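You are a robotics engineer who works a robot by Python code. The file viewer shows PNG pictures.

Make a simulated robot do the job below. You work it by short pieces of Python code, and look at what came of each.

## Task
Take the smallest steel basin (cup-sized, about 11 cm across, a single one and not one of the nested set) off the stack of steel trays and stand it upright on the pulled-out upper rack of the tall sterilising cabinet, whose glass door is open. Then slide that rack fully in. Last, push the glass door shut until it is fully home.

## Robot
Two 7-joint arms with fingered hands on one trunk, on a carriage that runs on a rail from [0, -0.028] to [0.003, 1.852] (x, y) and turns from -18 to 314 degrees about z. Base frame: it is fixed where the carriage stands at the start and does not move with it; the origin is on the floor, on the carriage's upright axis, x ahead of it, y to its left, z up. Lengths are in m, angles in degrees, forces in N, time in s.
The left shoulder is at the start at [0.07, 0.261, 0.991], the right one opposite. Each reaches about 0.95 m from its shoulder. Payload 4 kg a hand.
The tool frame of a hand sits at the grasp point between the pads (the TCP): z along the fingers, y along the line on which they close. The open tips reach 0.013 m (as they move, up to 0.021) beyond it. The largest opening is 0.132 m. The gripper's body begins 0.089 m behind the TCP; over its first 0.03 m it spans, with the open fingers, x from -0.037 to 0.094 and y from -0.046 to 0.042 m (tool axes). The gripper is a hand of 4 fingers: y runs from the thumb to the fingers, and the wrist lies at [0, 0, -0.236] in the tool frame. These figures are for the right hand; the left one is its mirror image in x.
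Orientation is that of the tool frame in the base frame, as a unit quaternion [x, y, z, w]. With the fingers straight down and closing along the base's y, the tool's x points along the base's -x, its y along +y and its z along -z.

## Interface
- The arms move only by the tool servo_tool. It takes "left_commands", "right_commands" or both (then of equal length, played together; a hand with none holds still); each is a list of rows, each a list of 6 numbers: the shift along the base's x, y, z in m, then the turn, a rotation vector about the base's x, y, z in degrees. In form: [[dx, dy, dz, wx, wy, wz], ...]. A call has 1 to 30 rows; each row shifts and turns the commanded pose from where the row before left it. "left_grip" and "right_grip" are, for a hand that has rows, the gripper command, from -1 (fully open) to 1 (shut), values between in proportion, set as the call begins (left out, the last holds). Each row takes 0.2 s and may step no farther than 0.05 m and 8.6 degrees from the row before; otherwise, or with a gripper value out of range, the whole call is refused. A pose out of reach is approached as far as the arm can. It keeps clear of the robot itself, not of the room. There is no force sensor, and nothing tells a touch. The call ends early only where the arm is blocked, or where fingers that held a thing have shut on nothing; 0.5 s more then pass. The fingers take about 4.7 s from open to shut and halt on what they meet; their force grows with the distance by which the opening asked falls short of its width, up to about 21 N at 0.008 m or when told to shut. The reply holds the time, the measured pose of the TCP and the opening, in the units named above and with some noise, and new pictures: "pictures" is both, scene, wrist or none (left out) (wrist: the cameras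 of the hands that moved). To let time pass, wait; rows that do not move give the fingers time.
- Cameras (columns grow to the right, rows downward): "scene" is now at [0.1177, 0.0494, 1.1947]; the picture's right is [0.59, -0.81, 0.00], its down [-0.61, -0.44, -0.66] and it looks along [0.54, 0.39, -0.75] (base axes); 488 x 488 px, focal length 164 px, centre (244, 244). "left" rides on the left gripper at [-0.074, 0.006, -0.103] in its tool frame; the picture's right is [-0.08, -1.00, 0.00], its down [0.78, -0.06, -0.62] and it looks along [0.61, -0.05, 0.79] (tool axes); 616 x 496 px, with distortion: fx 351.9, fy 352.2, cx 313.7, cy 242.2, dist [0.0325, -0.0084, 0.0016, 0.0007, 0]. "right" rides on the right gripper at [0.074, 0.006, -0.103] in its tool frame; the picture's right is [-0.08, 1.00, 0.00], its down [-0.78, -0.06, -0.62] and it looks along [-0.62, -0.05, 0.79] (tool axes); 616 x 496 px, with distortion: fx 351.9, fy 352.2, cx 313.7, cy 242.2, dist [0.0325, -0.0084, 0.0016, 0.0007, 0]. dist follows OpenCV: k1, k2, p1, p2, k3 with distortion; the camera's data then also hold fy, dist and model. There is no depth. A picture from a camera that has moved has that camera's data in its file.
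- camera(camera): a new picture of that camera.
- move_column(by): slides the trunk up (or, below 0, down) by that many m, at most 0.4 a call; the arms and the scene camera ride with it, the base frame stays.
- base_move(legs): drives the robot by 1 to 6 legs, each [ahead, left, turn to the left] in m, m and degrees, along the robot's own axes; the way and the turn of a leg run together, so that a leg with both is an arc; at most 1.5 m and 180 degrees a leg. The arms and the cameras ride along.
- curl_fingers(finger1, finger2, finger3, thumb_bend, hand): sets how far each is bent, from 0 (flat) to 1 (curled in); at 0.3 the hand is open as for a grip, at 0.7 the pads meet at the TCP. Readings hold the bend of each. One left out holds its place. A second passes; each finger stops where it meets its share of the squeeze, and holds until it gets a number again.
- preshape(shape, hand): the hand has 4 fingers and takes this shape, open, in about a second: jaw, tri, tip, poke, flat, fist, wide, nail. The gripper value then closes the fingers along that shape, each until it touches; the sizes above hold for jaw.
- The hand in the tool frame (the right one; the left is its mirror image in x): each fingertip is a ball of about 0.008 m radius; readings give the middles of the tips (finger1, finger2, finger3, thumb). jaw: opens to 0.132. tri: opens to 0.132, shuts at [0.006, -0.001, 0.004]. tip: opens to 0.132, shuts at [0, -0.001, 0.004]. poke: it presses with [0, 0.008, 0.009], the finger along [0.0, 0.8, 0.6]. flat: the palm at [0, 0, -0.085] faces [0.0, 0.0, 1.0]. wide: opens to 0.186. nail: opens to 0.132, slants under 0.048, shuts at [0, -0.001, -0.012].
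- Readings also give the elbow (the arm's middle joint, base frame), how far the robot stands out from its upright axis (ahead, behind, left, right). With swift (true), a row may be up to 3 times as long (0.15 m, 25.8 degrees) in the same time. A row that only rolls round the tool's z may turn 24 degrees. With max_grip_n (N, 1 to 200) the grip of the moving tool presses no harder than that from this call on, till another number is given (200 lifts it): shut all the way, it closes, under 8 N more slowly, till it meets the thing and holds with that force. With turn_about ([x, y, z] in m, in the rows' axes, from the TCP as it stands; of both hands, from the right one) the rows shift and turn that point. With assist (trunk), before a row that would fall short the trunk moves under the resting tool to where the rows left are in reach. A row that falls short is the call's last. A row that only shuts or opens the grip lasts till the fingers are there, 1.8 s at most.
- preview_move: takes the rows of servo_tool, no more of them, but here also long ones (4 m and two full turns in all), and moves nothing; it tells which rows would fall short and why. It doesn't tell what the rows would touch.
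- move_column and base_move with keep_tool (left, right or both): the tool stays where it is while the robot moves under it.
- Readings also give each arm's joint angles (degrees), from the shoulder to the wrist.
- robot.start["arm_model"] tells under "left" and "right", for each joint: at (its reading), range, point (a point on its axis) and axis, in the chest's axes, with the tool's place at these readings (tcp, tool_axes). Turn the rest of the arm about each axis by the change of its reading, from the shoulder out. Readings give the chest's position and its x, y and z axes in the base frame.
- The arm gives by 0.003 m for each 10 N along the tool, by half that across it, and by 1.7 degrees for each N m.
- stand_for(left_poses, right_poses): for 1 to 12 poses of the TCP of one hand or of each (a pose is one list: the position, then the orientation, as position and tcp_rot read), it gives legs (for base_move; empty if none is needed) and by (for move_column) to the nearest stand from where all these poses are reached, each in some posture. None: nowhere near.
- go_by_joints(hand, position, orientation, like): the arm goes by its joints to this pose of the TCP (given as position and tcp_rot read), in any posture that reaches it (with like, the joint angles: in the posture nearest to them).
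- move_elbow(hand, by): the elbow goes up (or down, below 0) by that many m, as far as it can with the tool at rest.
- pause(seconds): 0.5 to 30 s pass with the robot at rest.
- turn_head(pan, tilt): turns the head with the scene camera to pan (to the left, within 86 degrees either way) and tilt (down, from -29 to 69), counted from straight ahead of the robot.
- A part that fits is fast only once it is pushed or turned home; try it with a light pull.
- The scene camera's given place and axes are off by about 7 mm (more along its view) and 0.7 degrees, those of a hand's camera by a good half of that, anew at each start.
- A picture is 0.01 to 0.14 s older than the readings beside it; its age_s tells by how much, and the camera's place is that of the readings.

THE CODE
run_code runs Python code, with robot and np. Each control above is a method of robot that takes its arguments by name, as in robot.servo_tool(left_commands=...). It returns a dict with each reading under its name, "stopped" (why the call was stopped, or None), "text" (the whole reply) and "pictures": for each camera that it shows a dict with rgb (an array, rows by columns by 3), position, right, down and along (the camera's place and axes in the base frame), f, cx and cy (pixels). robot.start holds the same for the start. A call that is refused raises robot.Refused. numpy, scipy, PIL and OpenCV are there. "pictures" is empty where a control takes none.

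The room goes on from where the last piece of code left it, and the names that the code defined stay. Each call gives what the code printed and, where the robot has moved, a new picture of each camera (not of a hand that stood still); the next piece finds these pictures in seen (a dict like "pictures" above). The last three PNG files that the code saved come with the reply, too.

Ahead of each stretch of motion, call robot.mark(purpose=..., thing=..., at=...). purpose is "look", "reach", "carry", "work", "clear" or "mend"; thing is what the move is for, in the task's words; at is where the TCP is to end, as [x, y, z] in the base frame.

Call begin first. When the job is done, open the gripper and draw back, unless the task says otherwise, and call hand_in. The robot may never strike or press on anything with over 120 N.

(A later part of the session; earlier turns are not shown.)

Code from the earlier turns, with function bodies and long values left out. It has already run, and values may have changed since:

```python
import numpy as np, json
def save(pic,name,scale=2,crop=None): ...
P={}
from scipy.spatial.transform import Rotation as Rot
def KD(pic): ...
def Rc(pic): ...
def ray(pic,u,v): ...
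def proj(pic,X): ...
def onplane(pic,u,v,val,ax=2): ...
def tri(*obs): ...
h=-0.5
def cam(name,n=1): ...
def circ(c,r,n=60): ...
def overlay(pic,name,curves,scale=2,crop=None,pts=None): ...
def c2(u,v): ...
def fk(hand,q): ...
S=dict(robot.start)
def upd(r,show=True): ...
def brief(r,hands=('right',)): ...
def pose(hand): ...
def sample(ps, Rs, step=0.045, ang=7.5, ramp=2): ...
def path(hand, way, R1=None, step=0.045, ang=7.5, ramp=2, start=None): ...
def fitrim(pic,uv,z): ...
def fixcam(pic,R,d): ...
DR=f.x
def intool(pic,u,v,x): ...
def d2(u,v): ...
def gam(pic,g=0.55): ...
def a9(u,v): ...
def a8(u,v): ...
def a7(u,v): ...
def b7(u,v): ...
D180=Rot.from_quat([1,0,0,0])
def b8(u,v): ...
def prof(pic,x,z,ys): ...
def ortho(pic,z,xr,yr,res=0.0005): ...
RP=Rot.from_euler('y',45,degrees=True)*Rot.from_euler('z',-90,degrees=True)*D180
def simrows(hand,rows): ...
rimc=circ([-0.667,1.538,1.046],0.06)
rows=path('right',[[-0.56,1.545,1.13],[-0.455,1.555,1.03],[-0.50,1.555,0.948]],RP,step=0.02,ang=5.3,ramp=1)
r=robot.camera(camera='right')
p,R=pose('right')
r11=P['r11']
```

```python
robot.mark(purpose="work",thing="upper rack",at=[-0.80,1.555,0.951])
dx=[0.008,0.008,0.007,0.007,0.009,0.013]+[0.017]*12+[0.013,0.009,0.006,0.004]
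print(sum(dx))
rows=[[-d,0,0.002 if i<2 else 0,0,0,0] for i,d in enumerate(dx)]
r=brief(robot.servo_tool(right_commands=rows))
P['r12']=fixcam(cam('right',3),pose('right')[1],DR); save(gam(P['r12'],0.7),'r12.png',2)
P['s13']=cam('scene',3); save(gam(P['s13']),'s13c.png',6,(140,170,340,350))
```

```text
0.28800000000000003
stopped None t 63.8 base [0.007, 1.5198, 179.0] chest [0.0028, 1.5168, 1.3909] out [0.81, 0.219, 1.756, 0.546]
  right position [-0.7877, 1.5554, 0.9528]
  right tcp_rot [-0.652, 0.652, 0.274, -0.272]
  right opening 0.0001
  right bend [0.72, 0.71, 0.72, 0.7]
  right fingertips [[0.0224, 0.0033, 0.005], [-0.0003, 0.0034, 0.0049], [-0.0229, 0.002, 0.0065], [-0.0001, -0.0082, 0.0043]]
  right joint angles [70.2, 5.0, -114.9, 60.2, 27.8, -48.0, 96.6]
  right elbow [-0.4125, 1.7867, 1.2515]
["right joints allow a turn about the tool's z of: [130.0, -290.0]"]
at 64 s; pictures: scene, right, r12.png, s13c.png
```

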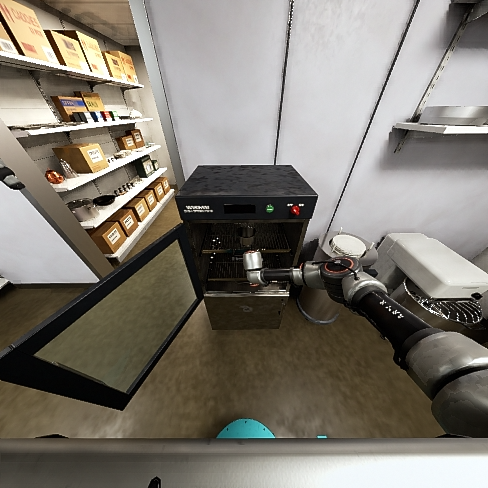

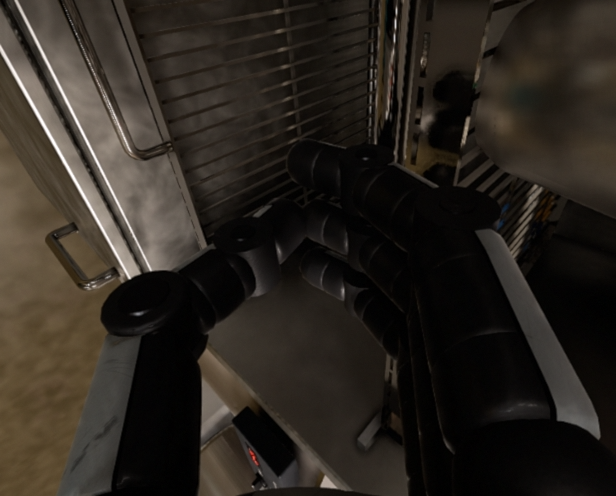

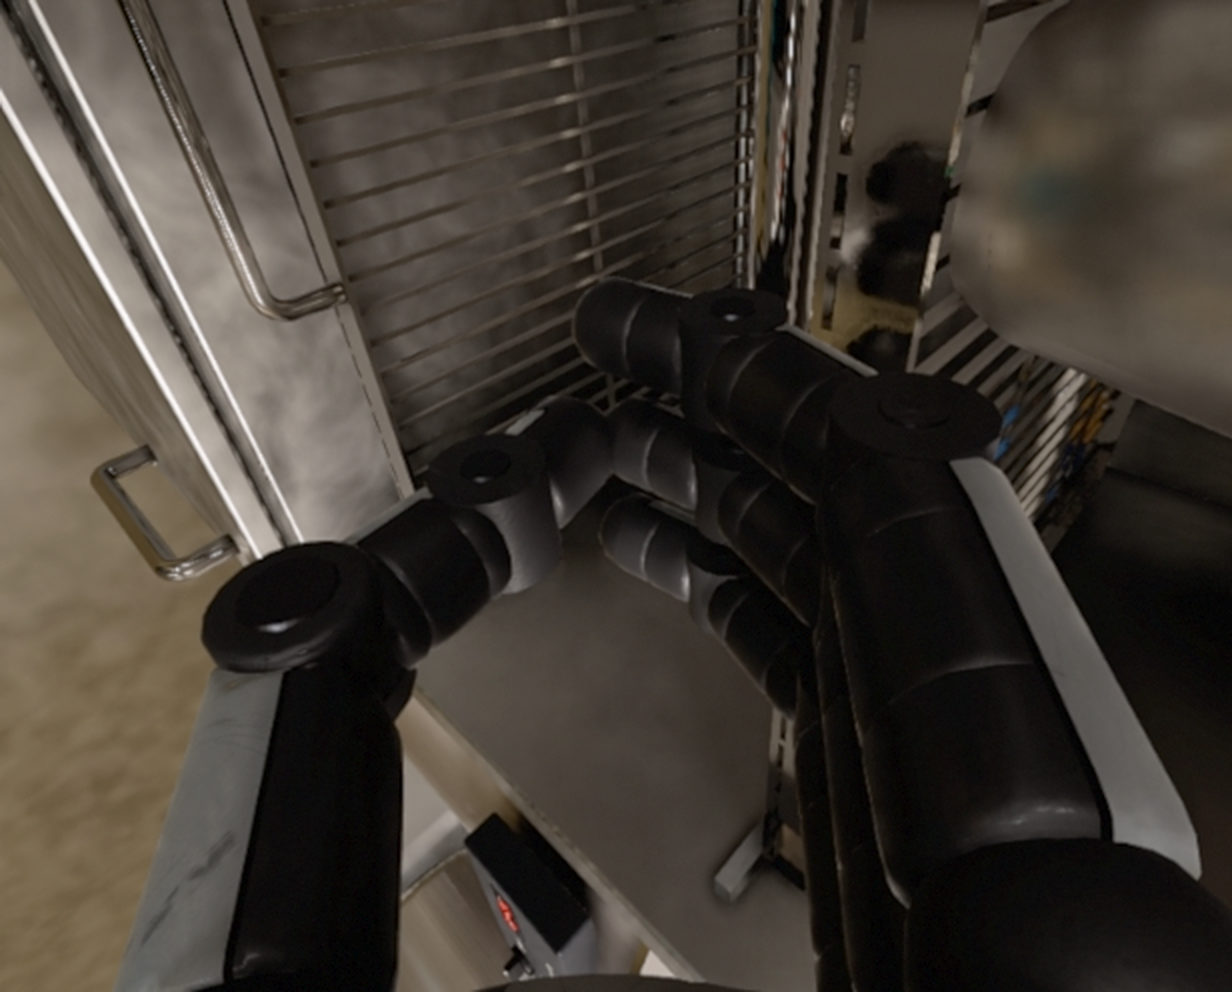

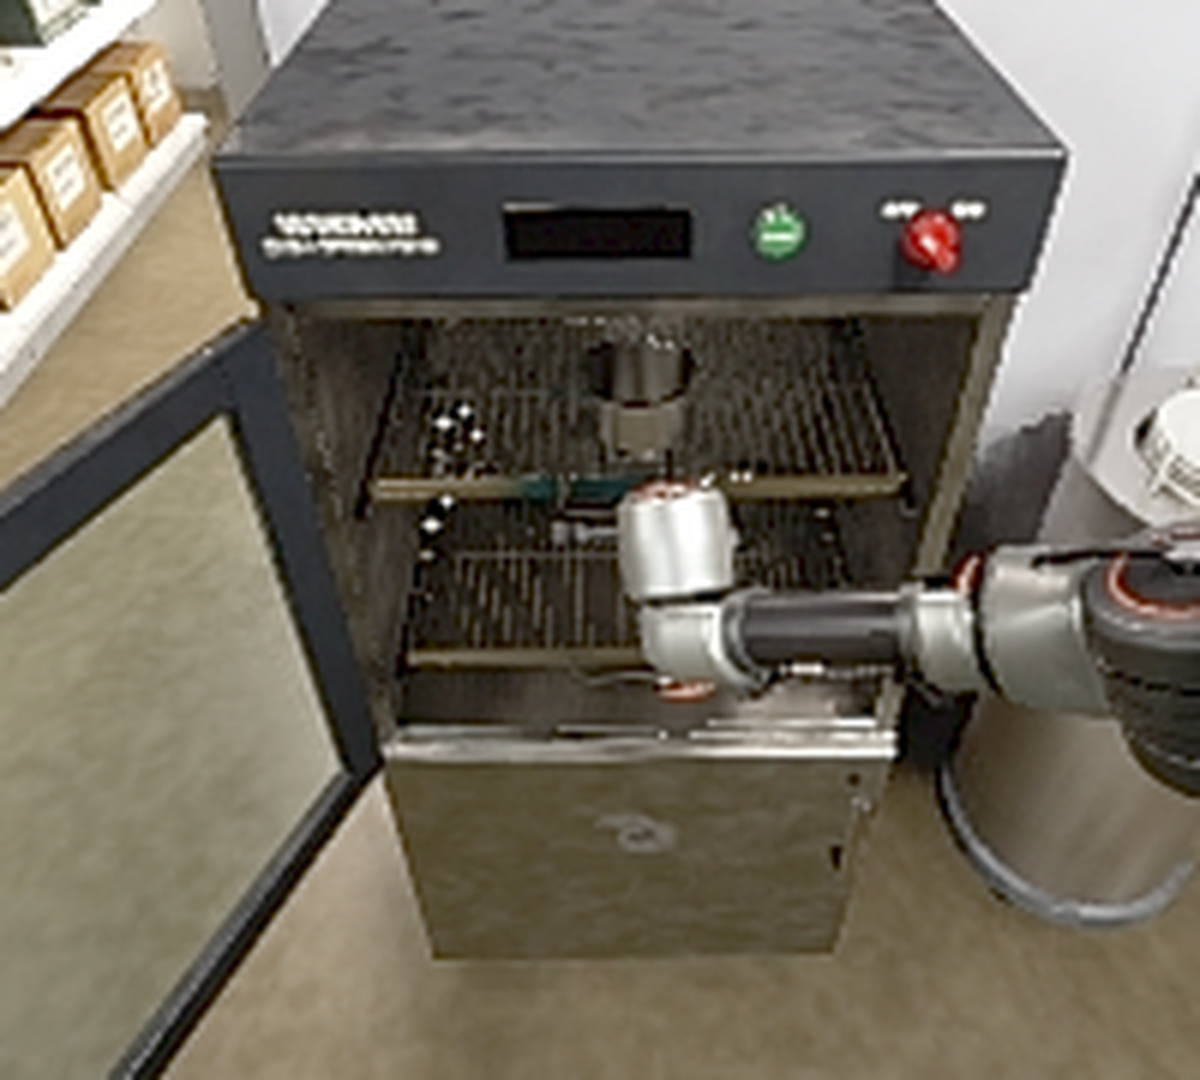

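```python
r12=P['r12']
print('lower handle corner',tri((r11,*d2(706,153)),(r12,*d2(272,308))))
print('lower handle root',tri((r11,*d2(742,146)),(r12,*d2(340,294))))
print('lower door handle top root',tri((r11,*d2(556,374)),(r12,*d2(230,547))))
for z in (0.96,0.97): print('upper handle',onplane(r12,*d2(795,150),z),'r11',onplane(r11,*d2(915,200),z),'lip top',onplane(r12,*d2(945,200),z+0.012),onplane(r11,*d2(1030,200),z+0.012))
print('scene lip',onplane(P['s13'],140+640/6+h,170+479/6+h,0.97),onplane(*a9(640,702),0.97))
print('rail end',onplane(r12,*d2(725,885),1.805,1))
```

```text
lower handle corner (array([-0.8114,  1.5977,  0.7098]), [0.0005, 0.0005])
lower handle root (array([-0.8389,  1.5989,  0.7176]), [0.0007, 0.0007])
lower door handle top root (array([-0.7636,  1.7851,  0.5769]), [0.002, 0.002])
upper handle [-0.8284  1.5103  0.96  ] r11 [-0.5784  1.5266  0.96  ] lip top [-0.8628  1.5256  0.972 ] [-0.6088  1.533   0.972 ]
upper handle [-0.8132  1.5058  0.97  ] r11 [-0.5566  1.5193  0.97  ] lip top [-0.8387  1.5177  0.982 ] [-0.5766  1.5229  0.982 ]
scene lip [-0.8507  1.5413  0.97  ] [-0.5927  1.5352  0.97  ]
rail end [-0.8273  1.805   0.9493]
at 64 s; pictures: none, as the robot has not moved
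```

```python
robot.mark(purpose="work",thing="upper rack",at=[-0.798,1.555,0.952])
r=brief(robot.servo_tool(right_commands=[[-0.0027,0,0,0,0,0]]*4))
P['r13']=fixcam(cam('right',3),pose('right')[1],DR); save(gam(P['r13'],0.7),'r13.png',2)
```

```text
stopped None t 65.0 base [0.007, 1.5198, 179.0] chest [0.007, 1.5175, 1.3903] out [0.81, 0.219, 1.756, 0.546]
  right position [-0.7909, 1.556, 0.9551]
  right tcp_rot [-0.651, 0.652, 0.275, -0.274]
  right opening 0.0003
  right bend [0.74, 0.73, 0.73, 0.67]
  right fingertips [[0.0231, -0.0012, 0.0027], [-0.0005, -0.0004, 0.0025], [-0.0235, -0.0002, 0.003], [0.0004, -0.013, 0.0024]]
  right joint angles [70.0, 4.4, -114.6, 58.4, 28.2, -47.0, 95.8]
  right elbow [-0.4083, 1.783, 1.2471]
["right joints allow a turn about the tool's z of: [130.0, -290.0]"]
at 65 s; pictures: scene, right, left, r13.png
```

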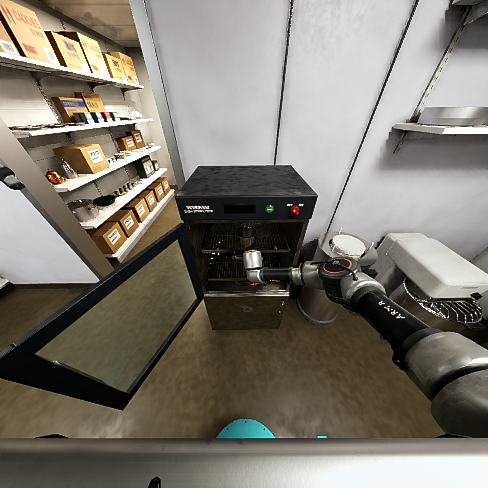

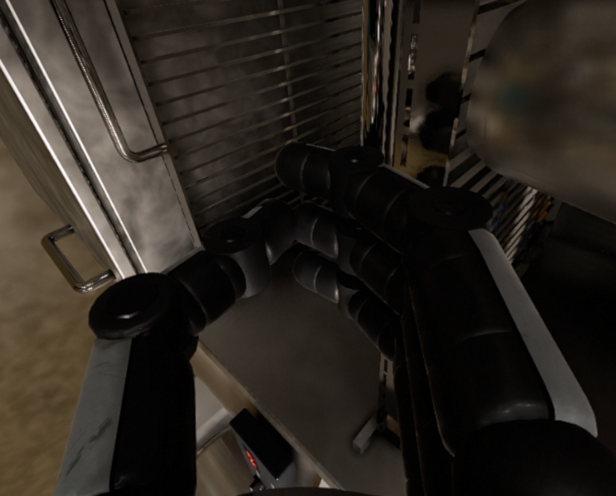

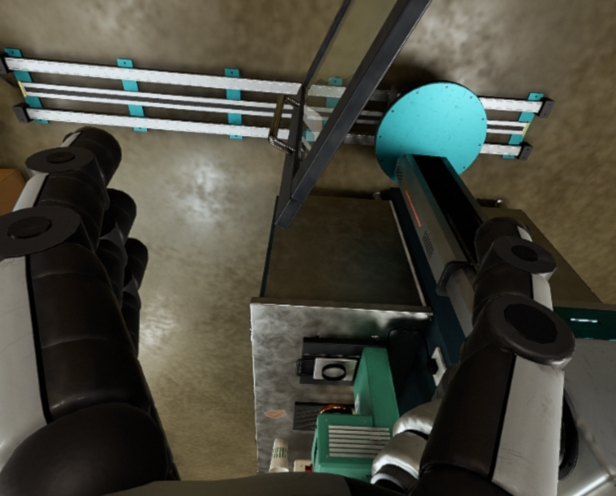

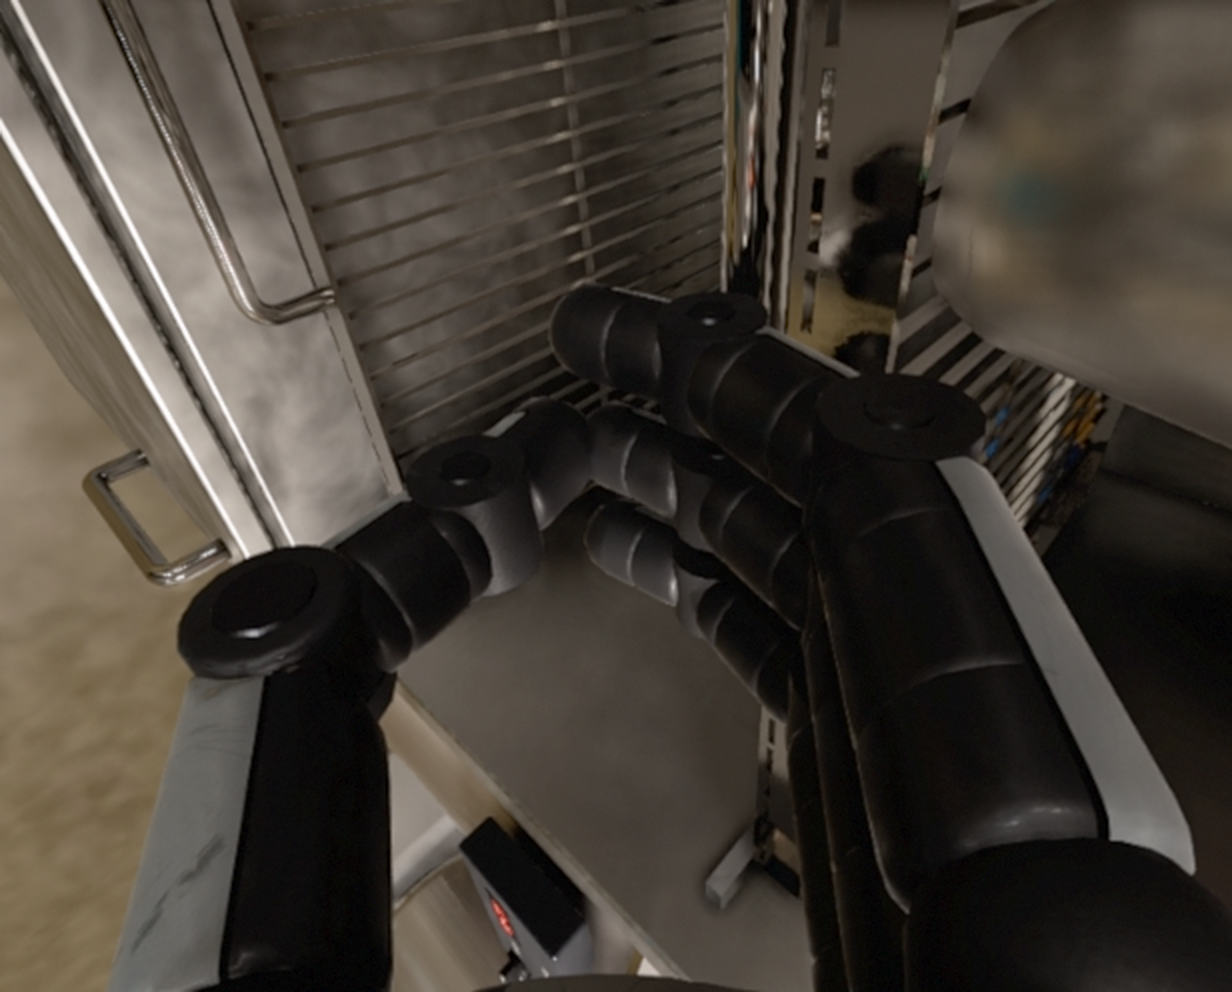

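```python
HG=np.array([-0.770,1.241,0]); RAD=0.44
def doorpose(a,gap=0.0):
    # a: door direction from +x in degrees (-25.5 open ... 90 shut)
    f=np.clip((a+25.5)/115.5,0,1); pitch=45+23*f; lag=-18*f
    e=np.array([np.cos(np.radians(a)),np.sin(np.radians(a)),0]); n=np.array([e[1],-e[0],0])
    R=Rot.from_euler('z',a+lag,degrees=True)*Rot.from_euler('x',pitch,degrees=True)*D180
    tip=HG+RAD*e+n*(0.009+gap)+[0,0,1.176]
    return tip-R.apply([0,-0.009,0.004]),R
pA,RA=doorpose(-25.5,0.02); print(pA,RA.as_matrix().T); print(doorpose(90)[0],doorpose(90)[1].as_matrix().T)
n0=np.array([-0.43,-0.903,0])
def nrows(hand,way,R1,N,ramp=2):
    for st in np.arange(0.05,0.004,-0.0001):
        rows=path(hand,way,R1,step=st,ang=st*170,ramp=ramp)
        if len(rows)>=N: return rows
Lrows=nrows('left',[pA+n0*0.09+[0,0,0.17],pA+n0*0.08+[0,0,0.0],pA],RA,23)
Rrows=nrows('right',[[-0.56,1.556,0.96],[-0.46,1.65,0.96],[-0.45,1.95,0.96]],RP,23)
print(len(Lrows),len(Rrows))
for i,(p,R) in enumerate(simrows('left',Lrows)):
    t=0.2*(i+1); ty=-0.076+0.066*np.clip((t-0.3)/5.2,0,1)
    W=p+R.apply([[0,ty,0.004],[0,-0.058,-0.045]]); print(i,((W-HG)@n0).round(3),W[:,2].round(3))
def rows_between(poses):
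    return [np.r_[b[0]-a[0],np.degrees((b[1]*a[1].inv()).as_rotvec())].round(5).tolist() for a,b in zip(poses[:-1],poses[1:])]
ps=[pose('left')]+simrows('left',Lrows)[2::2]+[doorpose(a) for a in np.linspace(-25.5,92,18)]
print(robot.preview_move(left_commands=rows_between(ps))['text'])
print(robot.preview_move(left_commands=Lrows,right_commands=Rrows)['text'])
```

```text
[-0.3893  1.0171  1.1725] [[ 0.9026 -0.4305  0.    ]
 [-0.3044 -0.6382 -0.7071]
 [ 0.3044  0.6382 -0.7071]]
[-0.7543  1.6788  1.1692] [[ 0.309   0.9511  0.    ]
 [ 0.3563 -0.1158 -0.9272]
 [-0.8818  0.2865 -0.3746]]
23 23
0 [-0.011  0.006] [1.505 1.553]
1 [-0.006  0.011] [1.496 1.544]
2 [0.002 0.019] [1.481 1.529]
3 [0.01  0.026] [1.467 1.514]
4 [0.018 0.033] [1.452 1.499]
5 [0.025 0.04 ] [1.437 1.484]
6 [0.032 0.046] [1.421 1.468]
7 [0.038 0.052] [1.405 1.452]
8 [0.044 0.057] [1.389 1.436]
9 [0.049 0.062] [1.373 1.42 ]
10 [0.054 0.067] [1.356 1.403]
11 [0.058 0.07 ] [1.338 1.387]
12 [0.062 0.073] [1.321 1.37 ]
13 [0.064 0.075] [1.303 1.353]
14 [0.066 0.077] [1.285 1.336]
15 [0.066 0.077] [1.268 1.319]
16 [0.065 0.075] [1.25  1.302]
17 [0.062 0.072] [1.232 1.286]
18 [0.056 0.066] [1.216 1.27 ]
19 [0.047 0.057] [1.201 1.257]
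20 [0.034 0.044] [1.191 1.248]
21 [0.025 0.034] [1.187 1.246]
22 [0.021 0.029] [1.185 1.245]
left hand would fall short: row 25, 26, 27, 28, 29 (row 25: the arm would meet the other arm; short by 0.046 m and 5.0 degrees; another posture of the arm reaches the last pose; with assist the robot looks for a place from which the rows are in reach)
left fingertips at the last pose, as now bent (base frame): [[-0.76, 1.65, 1.096], [-0.753, 1.672, 1.096], [-0.747, 1.694, 1.096], [-0.807, 1.687, 1.235]]
every row is in reach
left fingertips at the last pose, as now bent (base frame): [[-0.437, 0.982, 1.114], [-0.416, 0.972, 1.114], [-0.395, 0.962, 1.114], [-0.371, 1.068, 1.221]]
right fingertips at the last pose, as now bent (base frame): [[-0.46, 1.926, 0.954], [-0.461, 1.949, 0.954], [-0.461, 1.972, 0.954], [-0.451, 1.949, 0.945]]
at 65 s; pictures: scene
```

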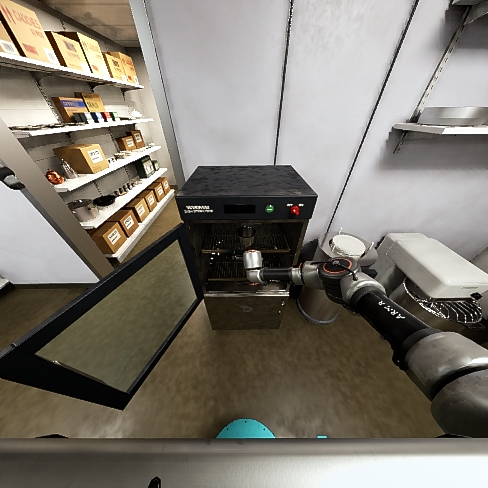

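```python
def chestT():
    return np.array(S['chest position']),np.array(S['chest axes']).T
def diffik(hand,q0,poses,sub=4):
    c,A=chestT(); q=np.array(q0,float); out=[]
    for p,R in poses:
        pt=A.T@(p-c); Rt=A.T@R.as_matrix()
        for it in range(sub*3):
            t,Rm,pts=fk(hand,q); e=np.r_[pt-t,Rot.from_matrix(Rt@Rm.T).as_rotvec()]
            J=np.zeros((6,7))
            for j in range(7):
                qq=q.copy(); qq[j]+=0.01; t2,R2,_=fk(hand,qq); J[:,j]=np.r_[t2-t,Rot.from_matrix(R2@Rm.T).as_rotvec()]/0.01
            q=q+0.5*np.linalg.pinv(J)@e
        out.append((q.copy(),c+A@fk(hand,q)[2][3],c+A@fk(hand,q)[2][5]))
    return out
# check on the right arm's last swing
st=(np.array([-0.6596,1.5379,1.0901]),D180)
rr=path('right',[[-0.56,1.545,1.13],[-0.455,1.555,1.03],[-0.50,1.555,0.948]],RP,step=0.02,ang=5.3,ramp=1,start=st)
pp=[];p,R=st
for w in rr: p=p+w[:3];R=Rot.from_rotvec(np.radians(w[3:]))*R;pp.append((p,R))
print(diffik('right',[93.4,5.3,-106.4,72.5,98.6,-75.5,-25.2],pp)[-1])
for o in diffik('left',S['left_joint angles'],simrows('left',Lrows)+[doorpose(a) for a in np.linspace(-25.5,92,24)])[::2]: print(o[0].round(0),o[1].round(3),o[2].round(3))
print(diffik('right',S['right_joint angles'],simrows('right',Rrows))[-1])
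Lc=rows_between(ps); Rc_=rows_between([pose('right')]+simrows('right',Rrows)[2::2]); Rc_+= [[0]*6]*(len(Lc)-len(Rc_))
print(robot.preview_move(left_commands=Lc,right_commands=Rc_)['text'])
```

```text
(array([  61.1985,   19.0846, -118.9252,  113.6289,    5.2123,  -88.7304,
        116.6747]), array([-0.3675,  1.8798,  1.2042]), array([-0.3328,  1.5549,  1.115 ]))
[ -5. 130.  16.  75. -52. 106. -92.] [-0.121  0.977  1.632] [-0.433  1.013  1.744]
[ -5. 126.  15.  76. -52. 106. -94.] [-0.121  0.96   1.61 ] [-0.436  0.986  1.716]
[ -6. 121.  13.  77. -52. 105. -97.] [-0.121  0.942  1.584] [-0.44   0.956  1.68 ]
[  -7.  116.   12.   77.  -53.  105. -101.] [-0.122  0.928  1.558] [-0.444  0.928  1.642]
[  -9.  112.   11.   76.  -53.  104. -105.] [-0.124  0.916  1.532] [-0.449  0.903  1.602]
[ -11.  109.   10.   75.  -52.  103. -109.] [-0.126  0.908  1.509] [-0.454  0.882  1.56 ]
[ -15.  106.   10.   74.  -51.  102. -114.] [-0.129  0.902  1.488] [-0.459  0.863  1.517]
[ -20.  104.   10.   73.  -49.  101. -119.] [-0.134  0.899  1.471] [-0.464  0.849  1.472]
[ -26.  103.   10.   72.  -46.   99. -124.] [-0.14   0.897  1.459] [-0.467  0.841  1.427]
[ -33.  103.   10.   73.  -42.   97. -129.] [-0.145  0.896  1.448] [-0.468  0.841  1.384]
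[ -37.  102.   10.   76.  -40.   95. -131.] [-0.145  0.895  1.438] [-0.465  0.855  1.349]
[ -37.  101.   10.   79.  -39.   94. -131.] [-0.141  0.894  1.433] [-0.461  0.866  1.34 ]
[ -24.   87.   12.   92.  -50.   95. -112.] [-0.094  0.885  1.365] [-0.425  0.912  1.336]
[-26.  74.  22. 107. -57.  90. -91.] [-0.057  0.896  1.294] [-0.379  0.974  1.33 ]
[-27.  70.  20. 120. -61.  77. -76.] [-0.045  0.903  1.275] [-0.343  1.043  1.323]
[-20.  75.   5. 130. -66.  56. -62.] [-0.07   0.897  1.292] [-0.319  1.116  1.317]
[ 11.  67. -23. 136. -87.  50. -33.] [-0.13   0.919  1.244] [-0.308  1.192  1.309]
[  24.   50.  -32.  137. -111.   59.   -7.] [-0.197  0.984  1.172] [-0.31   1.268  1.302]
[  29.   34.  -37.  134. -130.   67.    7.] [-0.248  1.066  1.126] [-0.325  1.342  1.295]
[  32.   22.  -40.  127. -145.   71.   13.] [-0.278  1.142  1.105] [-0.352  1.413  1.287]
[  35.   11.  -42.  117. -158.   71.   17.] [-0.298  1.208  1.101] [-0.39   1.477  1.28 ]
[  38.    3.  -42.  104. -169.   67.   20.] [-0.315  1.264  1.112] [-0.438  1.534  1.272]
[  42.   -5.  -40.   89. -180.   61.   25.] [-0.333  1.314  1.135] [-0.495  1.581  1.264]
[  49.  -13.  -36.   69. -191.   54.   32.] [-0.354  1.361  1.175] [-0.559  1.619  1.258]
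(array([  68.9017,   81.8187, -131.033 ,  120.1518,  -26.2072,  -40.3817,
        115.3839]), array([-0.1179,  2.1458,  1.3439]), array([-0.2829,  1.9499,  1.1271]))
every row is in reach
left fingertips at the last pose, as now bent (base frame): [[-0.76, 1.65, 1.096], [-0.753, 1.672, 1.096], [-0.747, 1.694, 1.096], [-0.807, 1.687, 1.235]]
right fingertips at the last pose, as now bent (base frame): [[-0.46, 1.926, 0.954], [-0.461, 1.949, 0.954], [-0.461, 1.972, 0.954], [-0.451, 1.949, 0.945]]
at 65 s; pictures: scene
```

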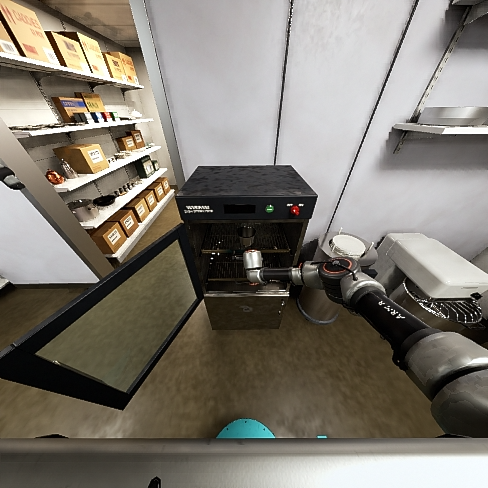

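```python
robot.mark(purpose="reach",thing="glass door",at=pA.round(3).tolist())
r=brief(robot.servo_tool(left_commands=Lrows,right_commands=Rrows,left_grip=1,right_grip=-1),('left','right'))
P['l4']=cam('left',2); save(gam(P['l4'],0.7),'l4.png',2)
P['s14']=cam('scene',4); save(gam(P['s14']),'s14c.png',6,(140,170,340,350)); save(gam(P['s14'],0.7),'s14.png',2)
```

```text
stopped None t 70.2 base [0.007, 1.5198, 179.0] chest [0.0023, 1.5164, 1.3906] out [0.534, 0.218, 1.756, 0.699]
  left position [-0.3954, 1.016, 1.1692]
  left tcp_rot [0.902, -0.204, 0.084, -0.371]
  left opening 0.0004
  left bend [0.71, 0.71, 0.71, 0.68]
  left fingertips [[-0.0231, 0.0056, 0.0053], [0.0002, 0.0055, 0.0062], [0.0228, 0.0042, 0.0055], [0.0005, -0.0137, 0.0048]]
  left joint angles [-37.2, 101.2, 10.1, 79.1, -39.2, 93.5, -131.2]
  left elbow [-0.1479, 0.8926, 1.4334]
  right position [-0.459, 1.9479, 0.9573]
  right tcp_rot [0.654, -0.654, -0.268, 0.268]
  right opening 0.131
  right bend [0.3, 0.3, 0.3, 0.31]
  right fingertips [[0.023, 0.074, 0.005], [-0.0003, 0.0742, 0.0054], [-0.0231, 0.0743, 0.0055], [0.0, -0.0761, 0.0024]]
  right joint angles [58.3, 81.9, -119.1, 120.0, -23.8, -40.1, 111.9]
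  right elbow [-0.1156, 2.1448, 1.3367]
["left joints allow a turn about the tool's z of: [40.0, -350.0]", "right joints allow a turn about the tool's z of: [60.0, -290.0]"]
at 70 s; pictures: scene, right, left, l4.png, s14c.png, s14.png
```

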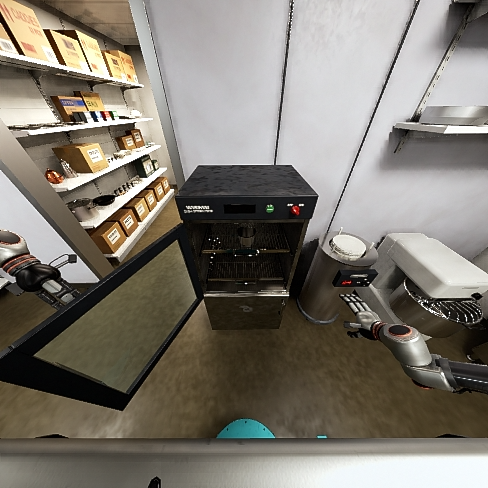

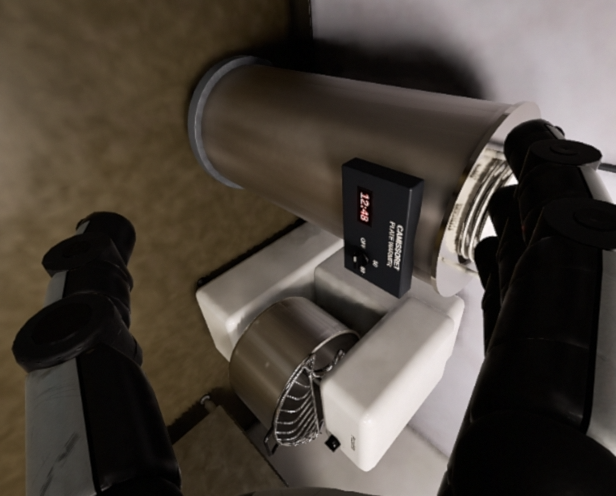

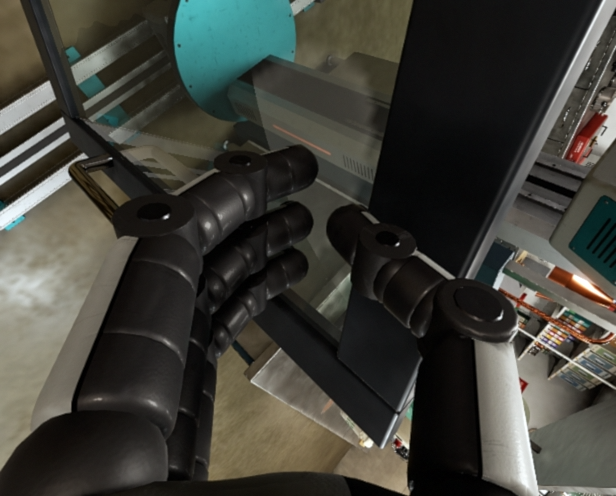

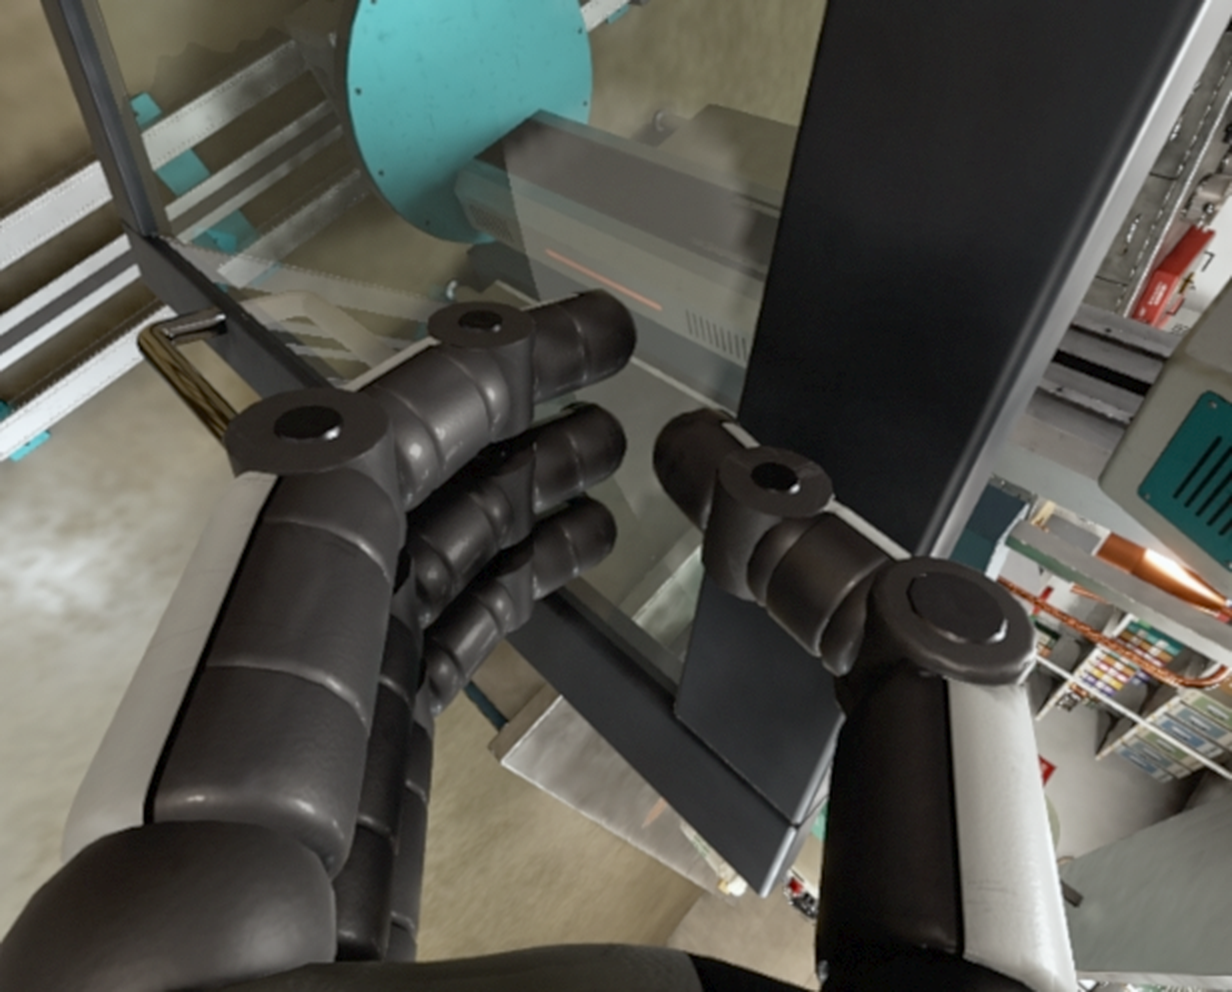

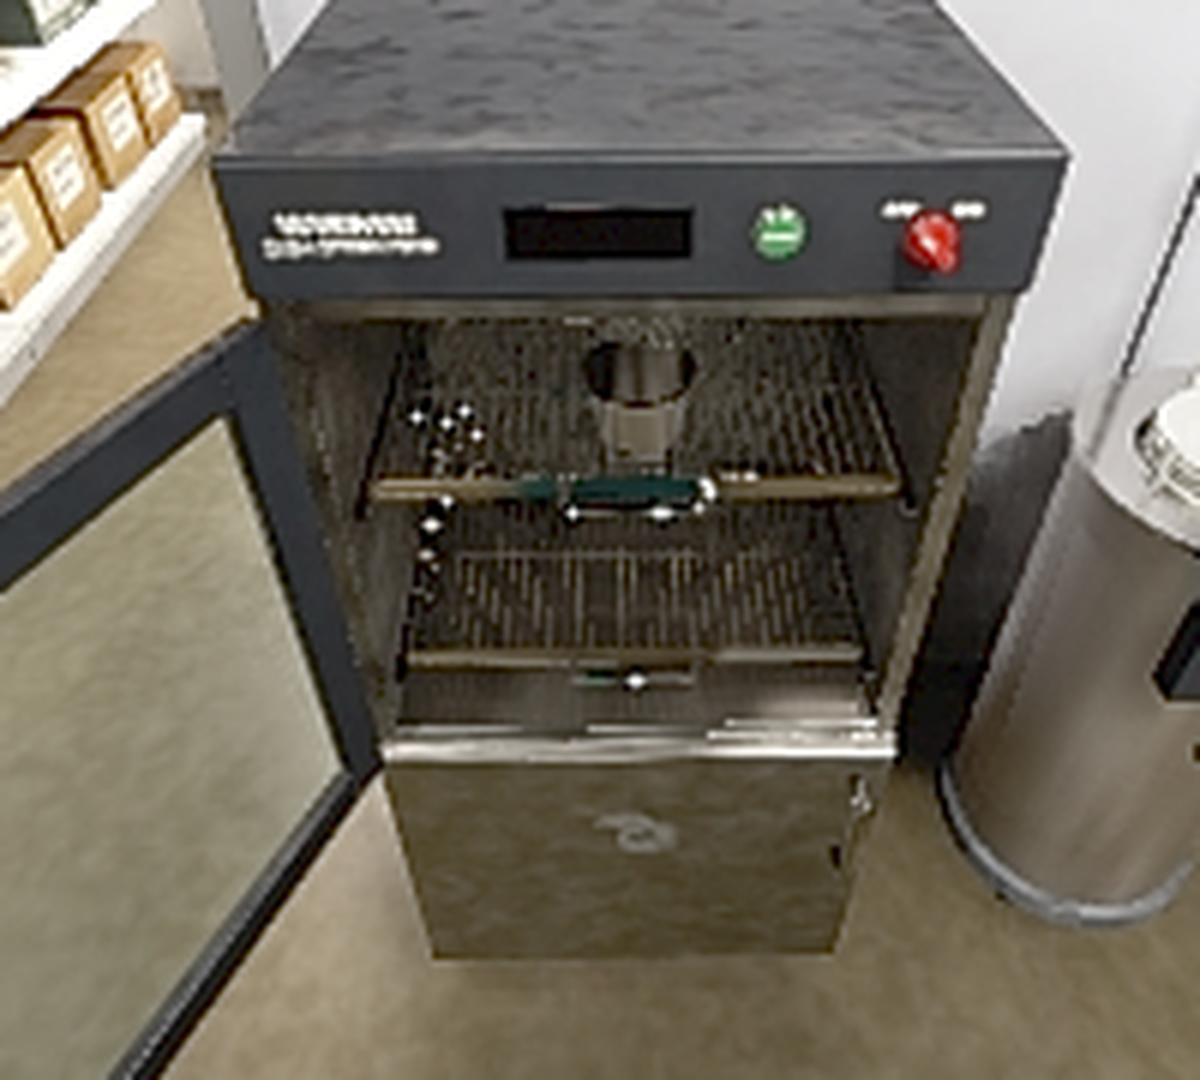

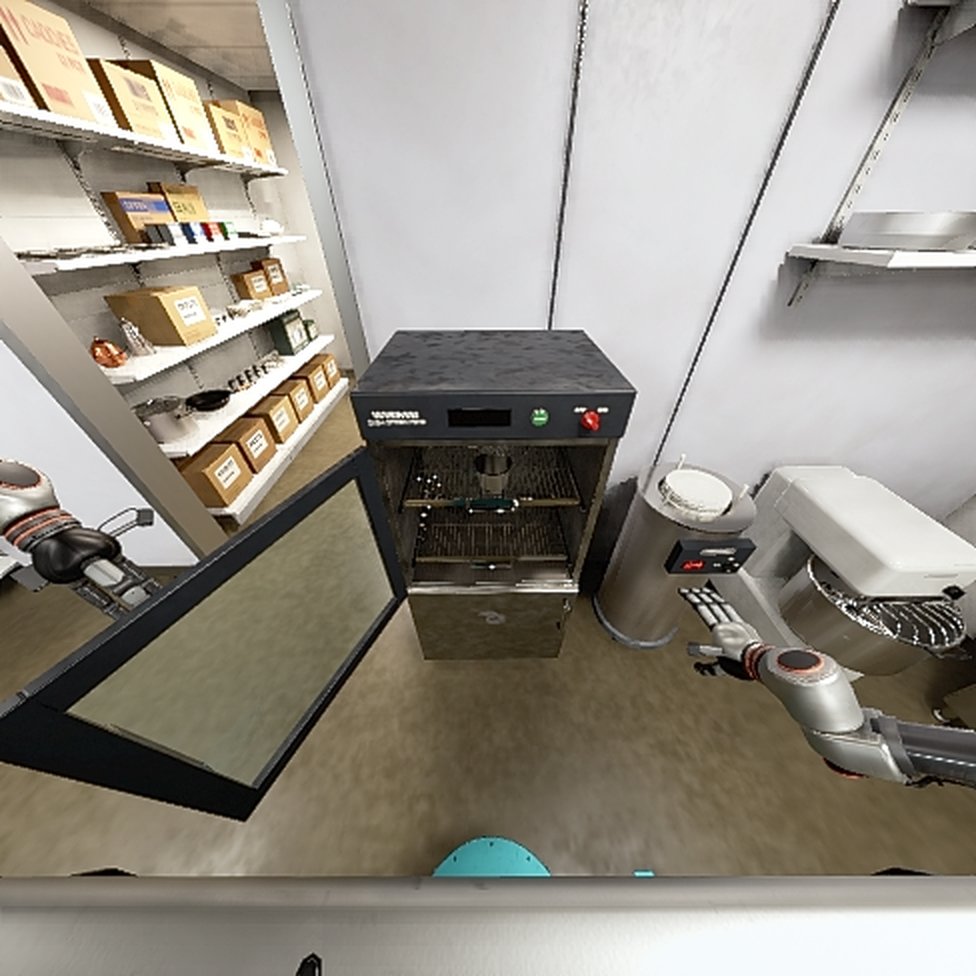

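```python
l4=P['l4']
X,e=tri((l4,*d2(765,895)),(P['l3'],*d2(550,455))); print('outer top corner',X,e)
X2,e=tri((l4,*d2(798,826)),(P['l3'],*d2(581,400))); print('seam',X2,e)
def ondoor(pic,u,v):
    o,d=ray(pic,u,v); return o+d*((X2-o)@n0)/(d@n0)
for uv_ in [(828,0),(745,400),(675,715),(1200,0),(960,510)]: print(ondoor(l4,*d2(*uv_)))
p,R=pose('left'); print('thumb',p+R.apply(S['left_fingertips'][3]),(p+R.apply(S['left_fingertips'][3])-X2)@n0)
w=np.array([1.2,1.2,1.3,2,3,4]+[4.9]*16+[4.4,3.9,3.3,2.8,2.3,1.8,1.3,0.8]); a0=-28.4; a1=86.0
A=a0+np.cumsum(w)/w.sum()*(a1-a0); print(len(A),np.diff(A).max())
Srows=rows_between([pose('left')]+[doorpose(a) for a in A])
print(np.abs(np.linalg.norm(np.array(Srows)[:,:3],axis=1)).max(),np.linalg.norm(np.array(Srows)[:,3:],axis=1).max(),Srows[0])
print(robot.preview_move(left_commands=Srows)['text'])
```

```text
outer top corner [-0.2234  0.9793  1.2115] [0.0006, 0.0006]
seam [-0.2703  0.9994  1.2128] [0.0, 0.0]
[-0.4405  1.0805  1.1673]
[-0.3767  1.0501  1.1675]
[-0.2705  0.9995  1.1657]
[-0.4445  1.0824  1.2149]
[-0.3773  1.0504  1.2158]
thumb [-0.3893  1.0276  1.1754] 0.02571076358355635
30 5.018442256042988
0.03860342471854019 4.352571801923547 [0.00854, 0.00789, 0.00326, 0.25728, -0.11659, -1.67931]
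every row is in reach
left fingertips at the last pose, as now bent (base frame): [[-0.735, 1.657, 1.163], [-0.727, 1.679, 1.164], [-0.718, 1.7, 1.164], [-0.732, 1.68, 1.182]]
at 70 s; pictures: scene
```

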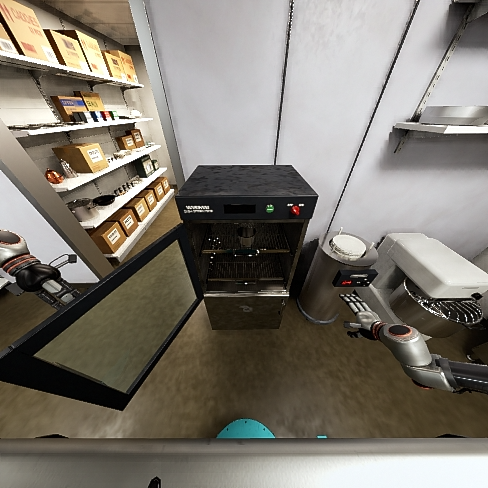

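```python
HG=np.array([-0.770,1.241,0.005])
Srows=rows_between([pose('left')]+[doorpose(a) for a in A])
robot.mark(purpose="work",thing="glass door",at=doorpose(90)[0].round(3).tolist())
r=brief(robot.servo_tool(left_commands=Srows),('left',))
P['l5']=cam('left',2); save(gam(P['l5'],0.7),'l5.png',2)
P['s15']=cam('scene',4); save(gam(P['s15']),'s15c.png',6,(140,170,340,350))
```

```text
stopped None t 76.7 base [0.007, 1.5198, 179.0] chest [0.0021, 1.5167, 1.3911] out [0.753, 0.219, 1.756, 0.699]
  left position [-0.7252, 1.6796, 1.1766]
  left tcp_rot [0.688, 0.469, -0.31, -0.459]
  left opening 0.0
  left bend [0.72, 0.7, 0.72, 0.71]
  left fingertips [[-0.0231, 0.0018, 0.0042], [-0.0002, 0.0058, 0.0067], [0.0223, 0.0012, 0.0052], [-0.0003, -0.0083, 0.002]]
  left joint angles [78.0, 2.7, -84.2, 77.9, -163.8, 57.9, 71.5]
  left elbow [-0.4379, 1.2764, 1.3167]
["left joints allow a turn about the tool's z of: [170.0, -100.0]"]
at 77 s; pictures: scene, left, l5.png, s15c.png
```

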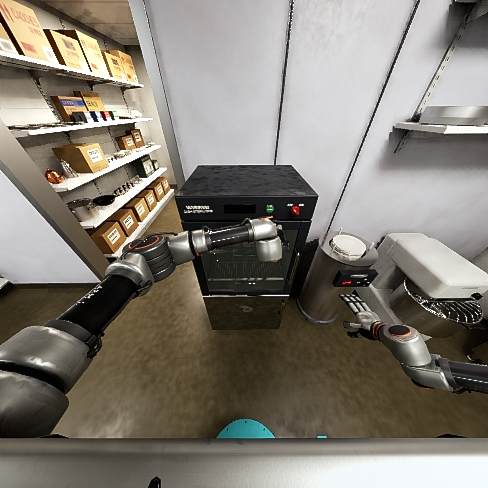

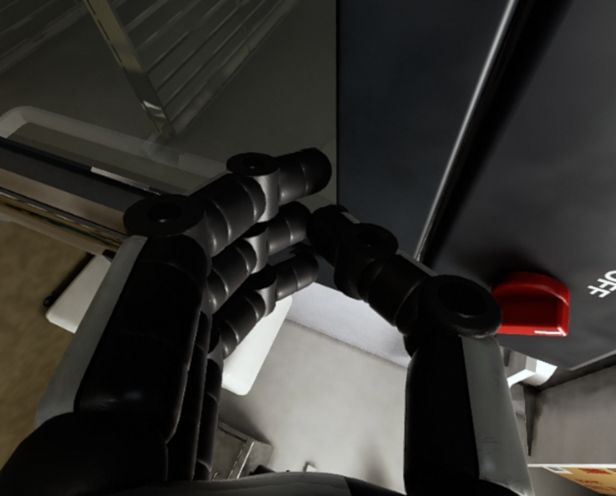

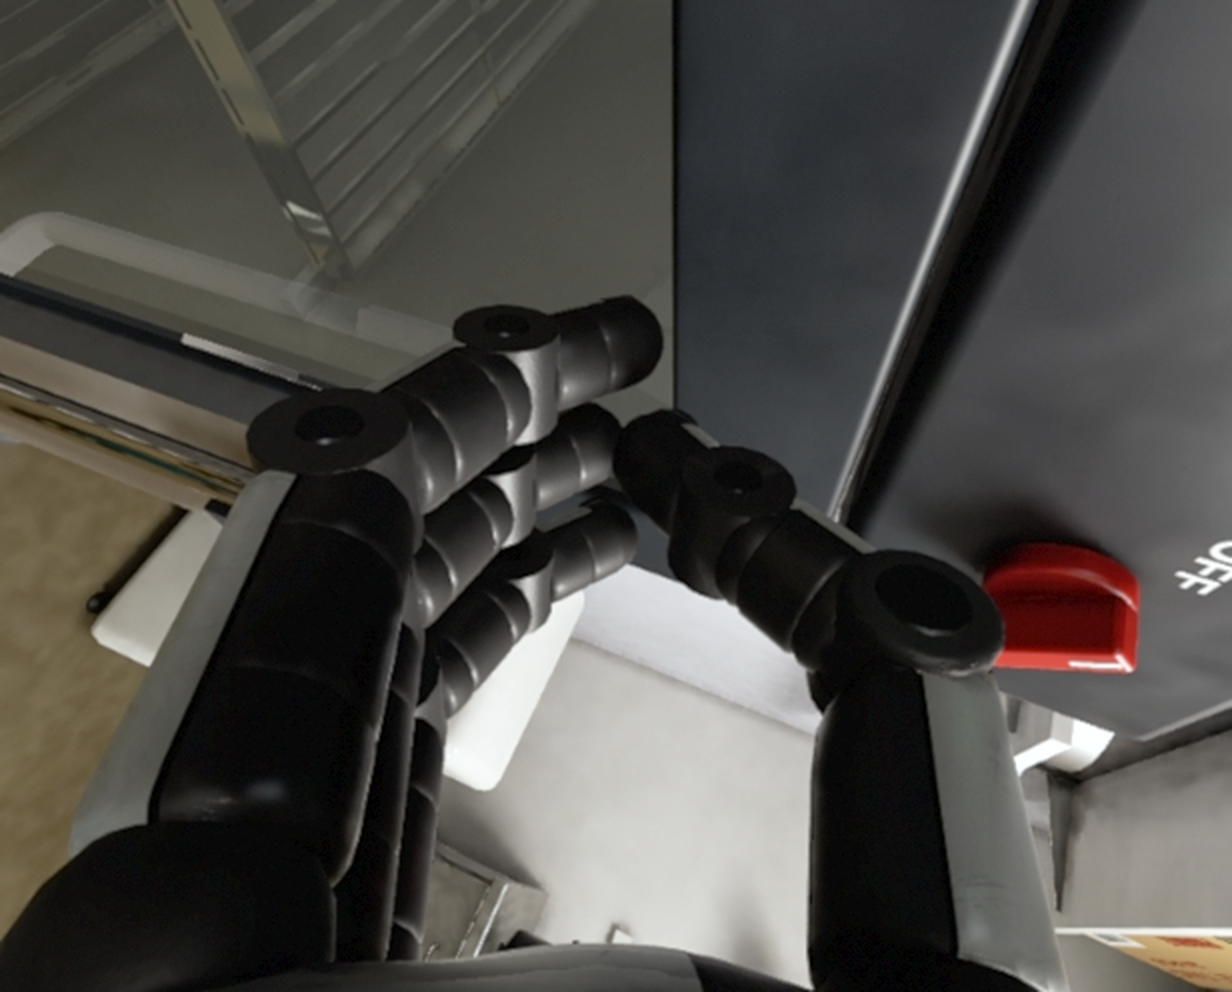

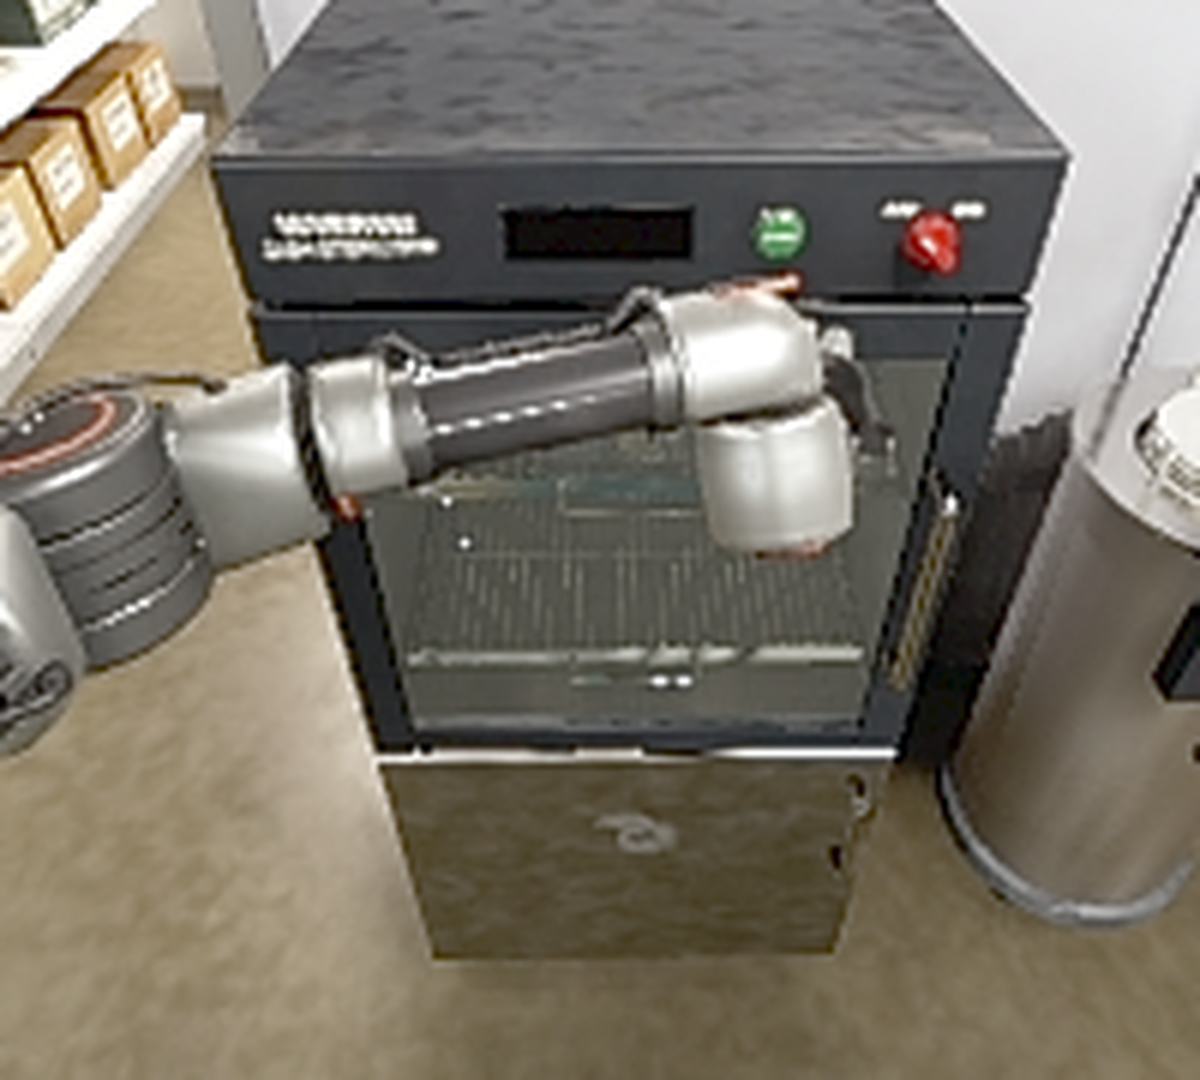

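```python
l5=P['l5']
for uv_ in [(678,0),(678,200),(677,400)]: print('rail low',onplane(l5,*d2(*uv_),1.167))
for x in (-0.765,-0.77,-0.775,-0.78):
    print(x,[onplane(l5,*d2(*uv_),x,0).round(4) for uv_ in [(678,0),(677,400),(1030,0),(838,510),(1140,738),(628,565)]])
print('knob',onplane(l5,*d2(1135,670),-0.75,0))
p,R=pose('left'); print(p+R.apply(S['left_fingertips']))
print('thumb pip',p+R.apply(intool(l5,*d2(922,598),-0.011)),'dip',p+R.apply(intool(l5,*d2(738,476),-0.010)))
print(robot.preview_move(left_commands=[[-0.01,0,0,0,0,0]]*5)['text'])
```

```text
rail low [-0.7724  1.6251  1.167 ]
rail low [-0.7718  1.659   1.167 ]
rail low [-0.7699  1.7176  1.167 ]
-0.765 [array([-0.765 ,  1.6216,  1.1699]), array([-0.765 ,  1.711 ,  1.1689]), array([-0.765 ,  1.6171,  1.2142]), array([-0.765 ,  1.7382,  1.2142]), array([-0.765 ,  1.814 ,  1.3216]), array([-0.765 ,  1.8227,  1.1473])]
-0.77 [array([-0.77  ,  1.6239,  1.1679]), array([-0.77  ,  1.7177,  1.167 ]), array([-0.77  ,  1.6192,  1.2145]), array([-0.77  ,  1.7462,  1.2144]), array([-0.77  ,  1.8256,  1.327 ]), array([-0.77  ,  1.8348,  1.1443])]
-0.775 [array([-0.775 ,  1.6263,  1.166 ]), array([-0.775 ,  1.7244,  1.165 ]), array([-0.775 ,  1.6214,  1.2147]), array([-0.775 ,  1.7542,  1.2146]), array([-0.775 ,  1.8373,  1.3324]), array([-0.775 ,  1.8469,  1.1413])]
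-0.78 [array([-0.78  ,  1.6287,  1.1641]), array([-0.78  ,  1.7311,  1.163 ]), array([-0.78  ,  1.6235,  1.2149]), array([-0.78  ,  1.7622,  1.2149]), array([-0.78  ,  1.849 ,  1.3379]), array([-0.78  ,  1.859 ,  1.1383])]
knob [-0.75    1.7426  1.2869]
[[-0.7366  1.6593  1.1732]
 [-0.7289  1.6809  1.1687]
 [-0.721   1.7019  1.1736]
 [-0.73    1.6812  1.1835]]
thumb pip [-0.7075  1.6605  1.2252] dip [-0.7213  1.6672  1.1963]
every row is in reach
left fingertips at the last pose, as now bent (base frame): [[-0.785, 1.657, 1.172], [-0.776, 1.678, 1.168], [-0.768, 1.7, 1.172], [-0.778, 1.679, 1.182]]
at 77 s; pictures: scene
```

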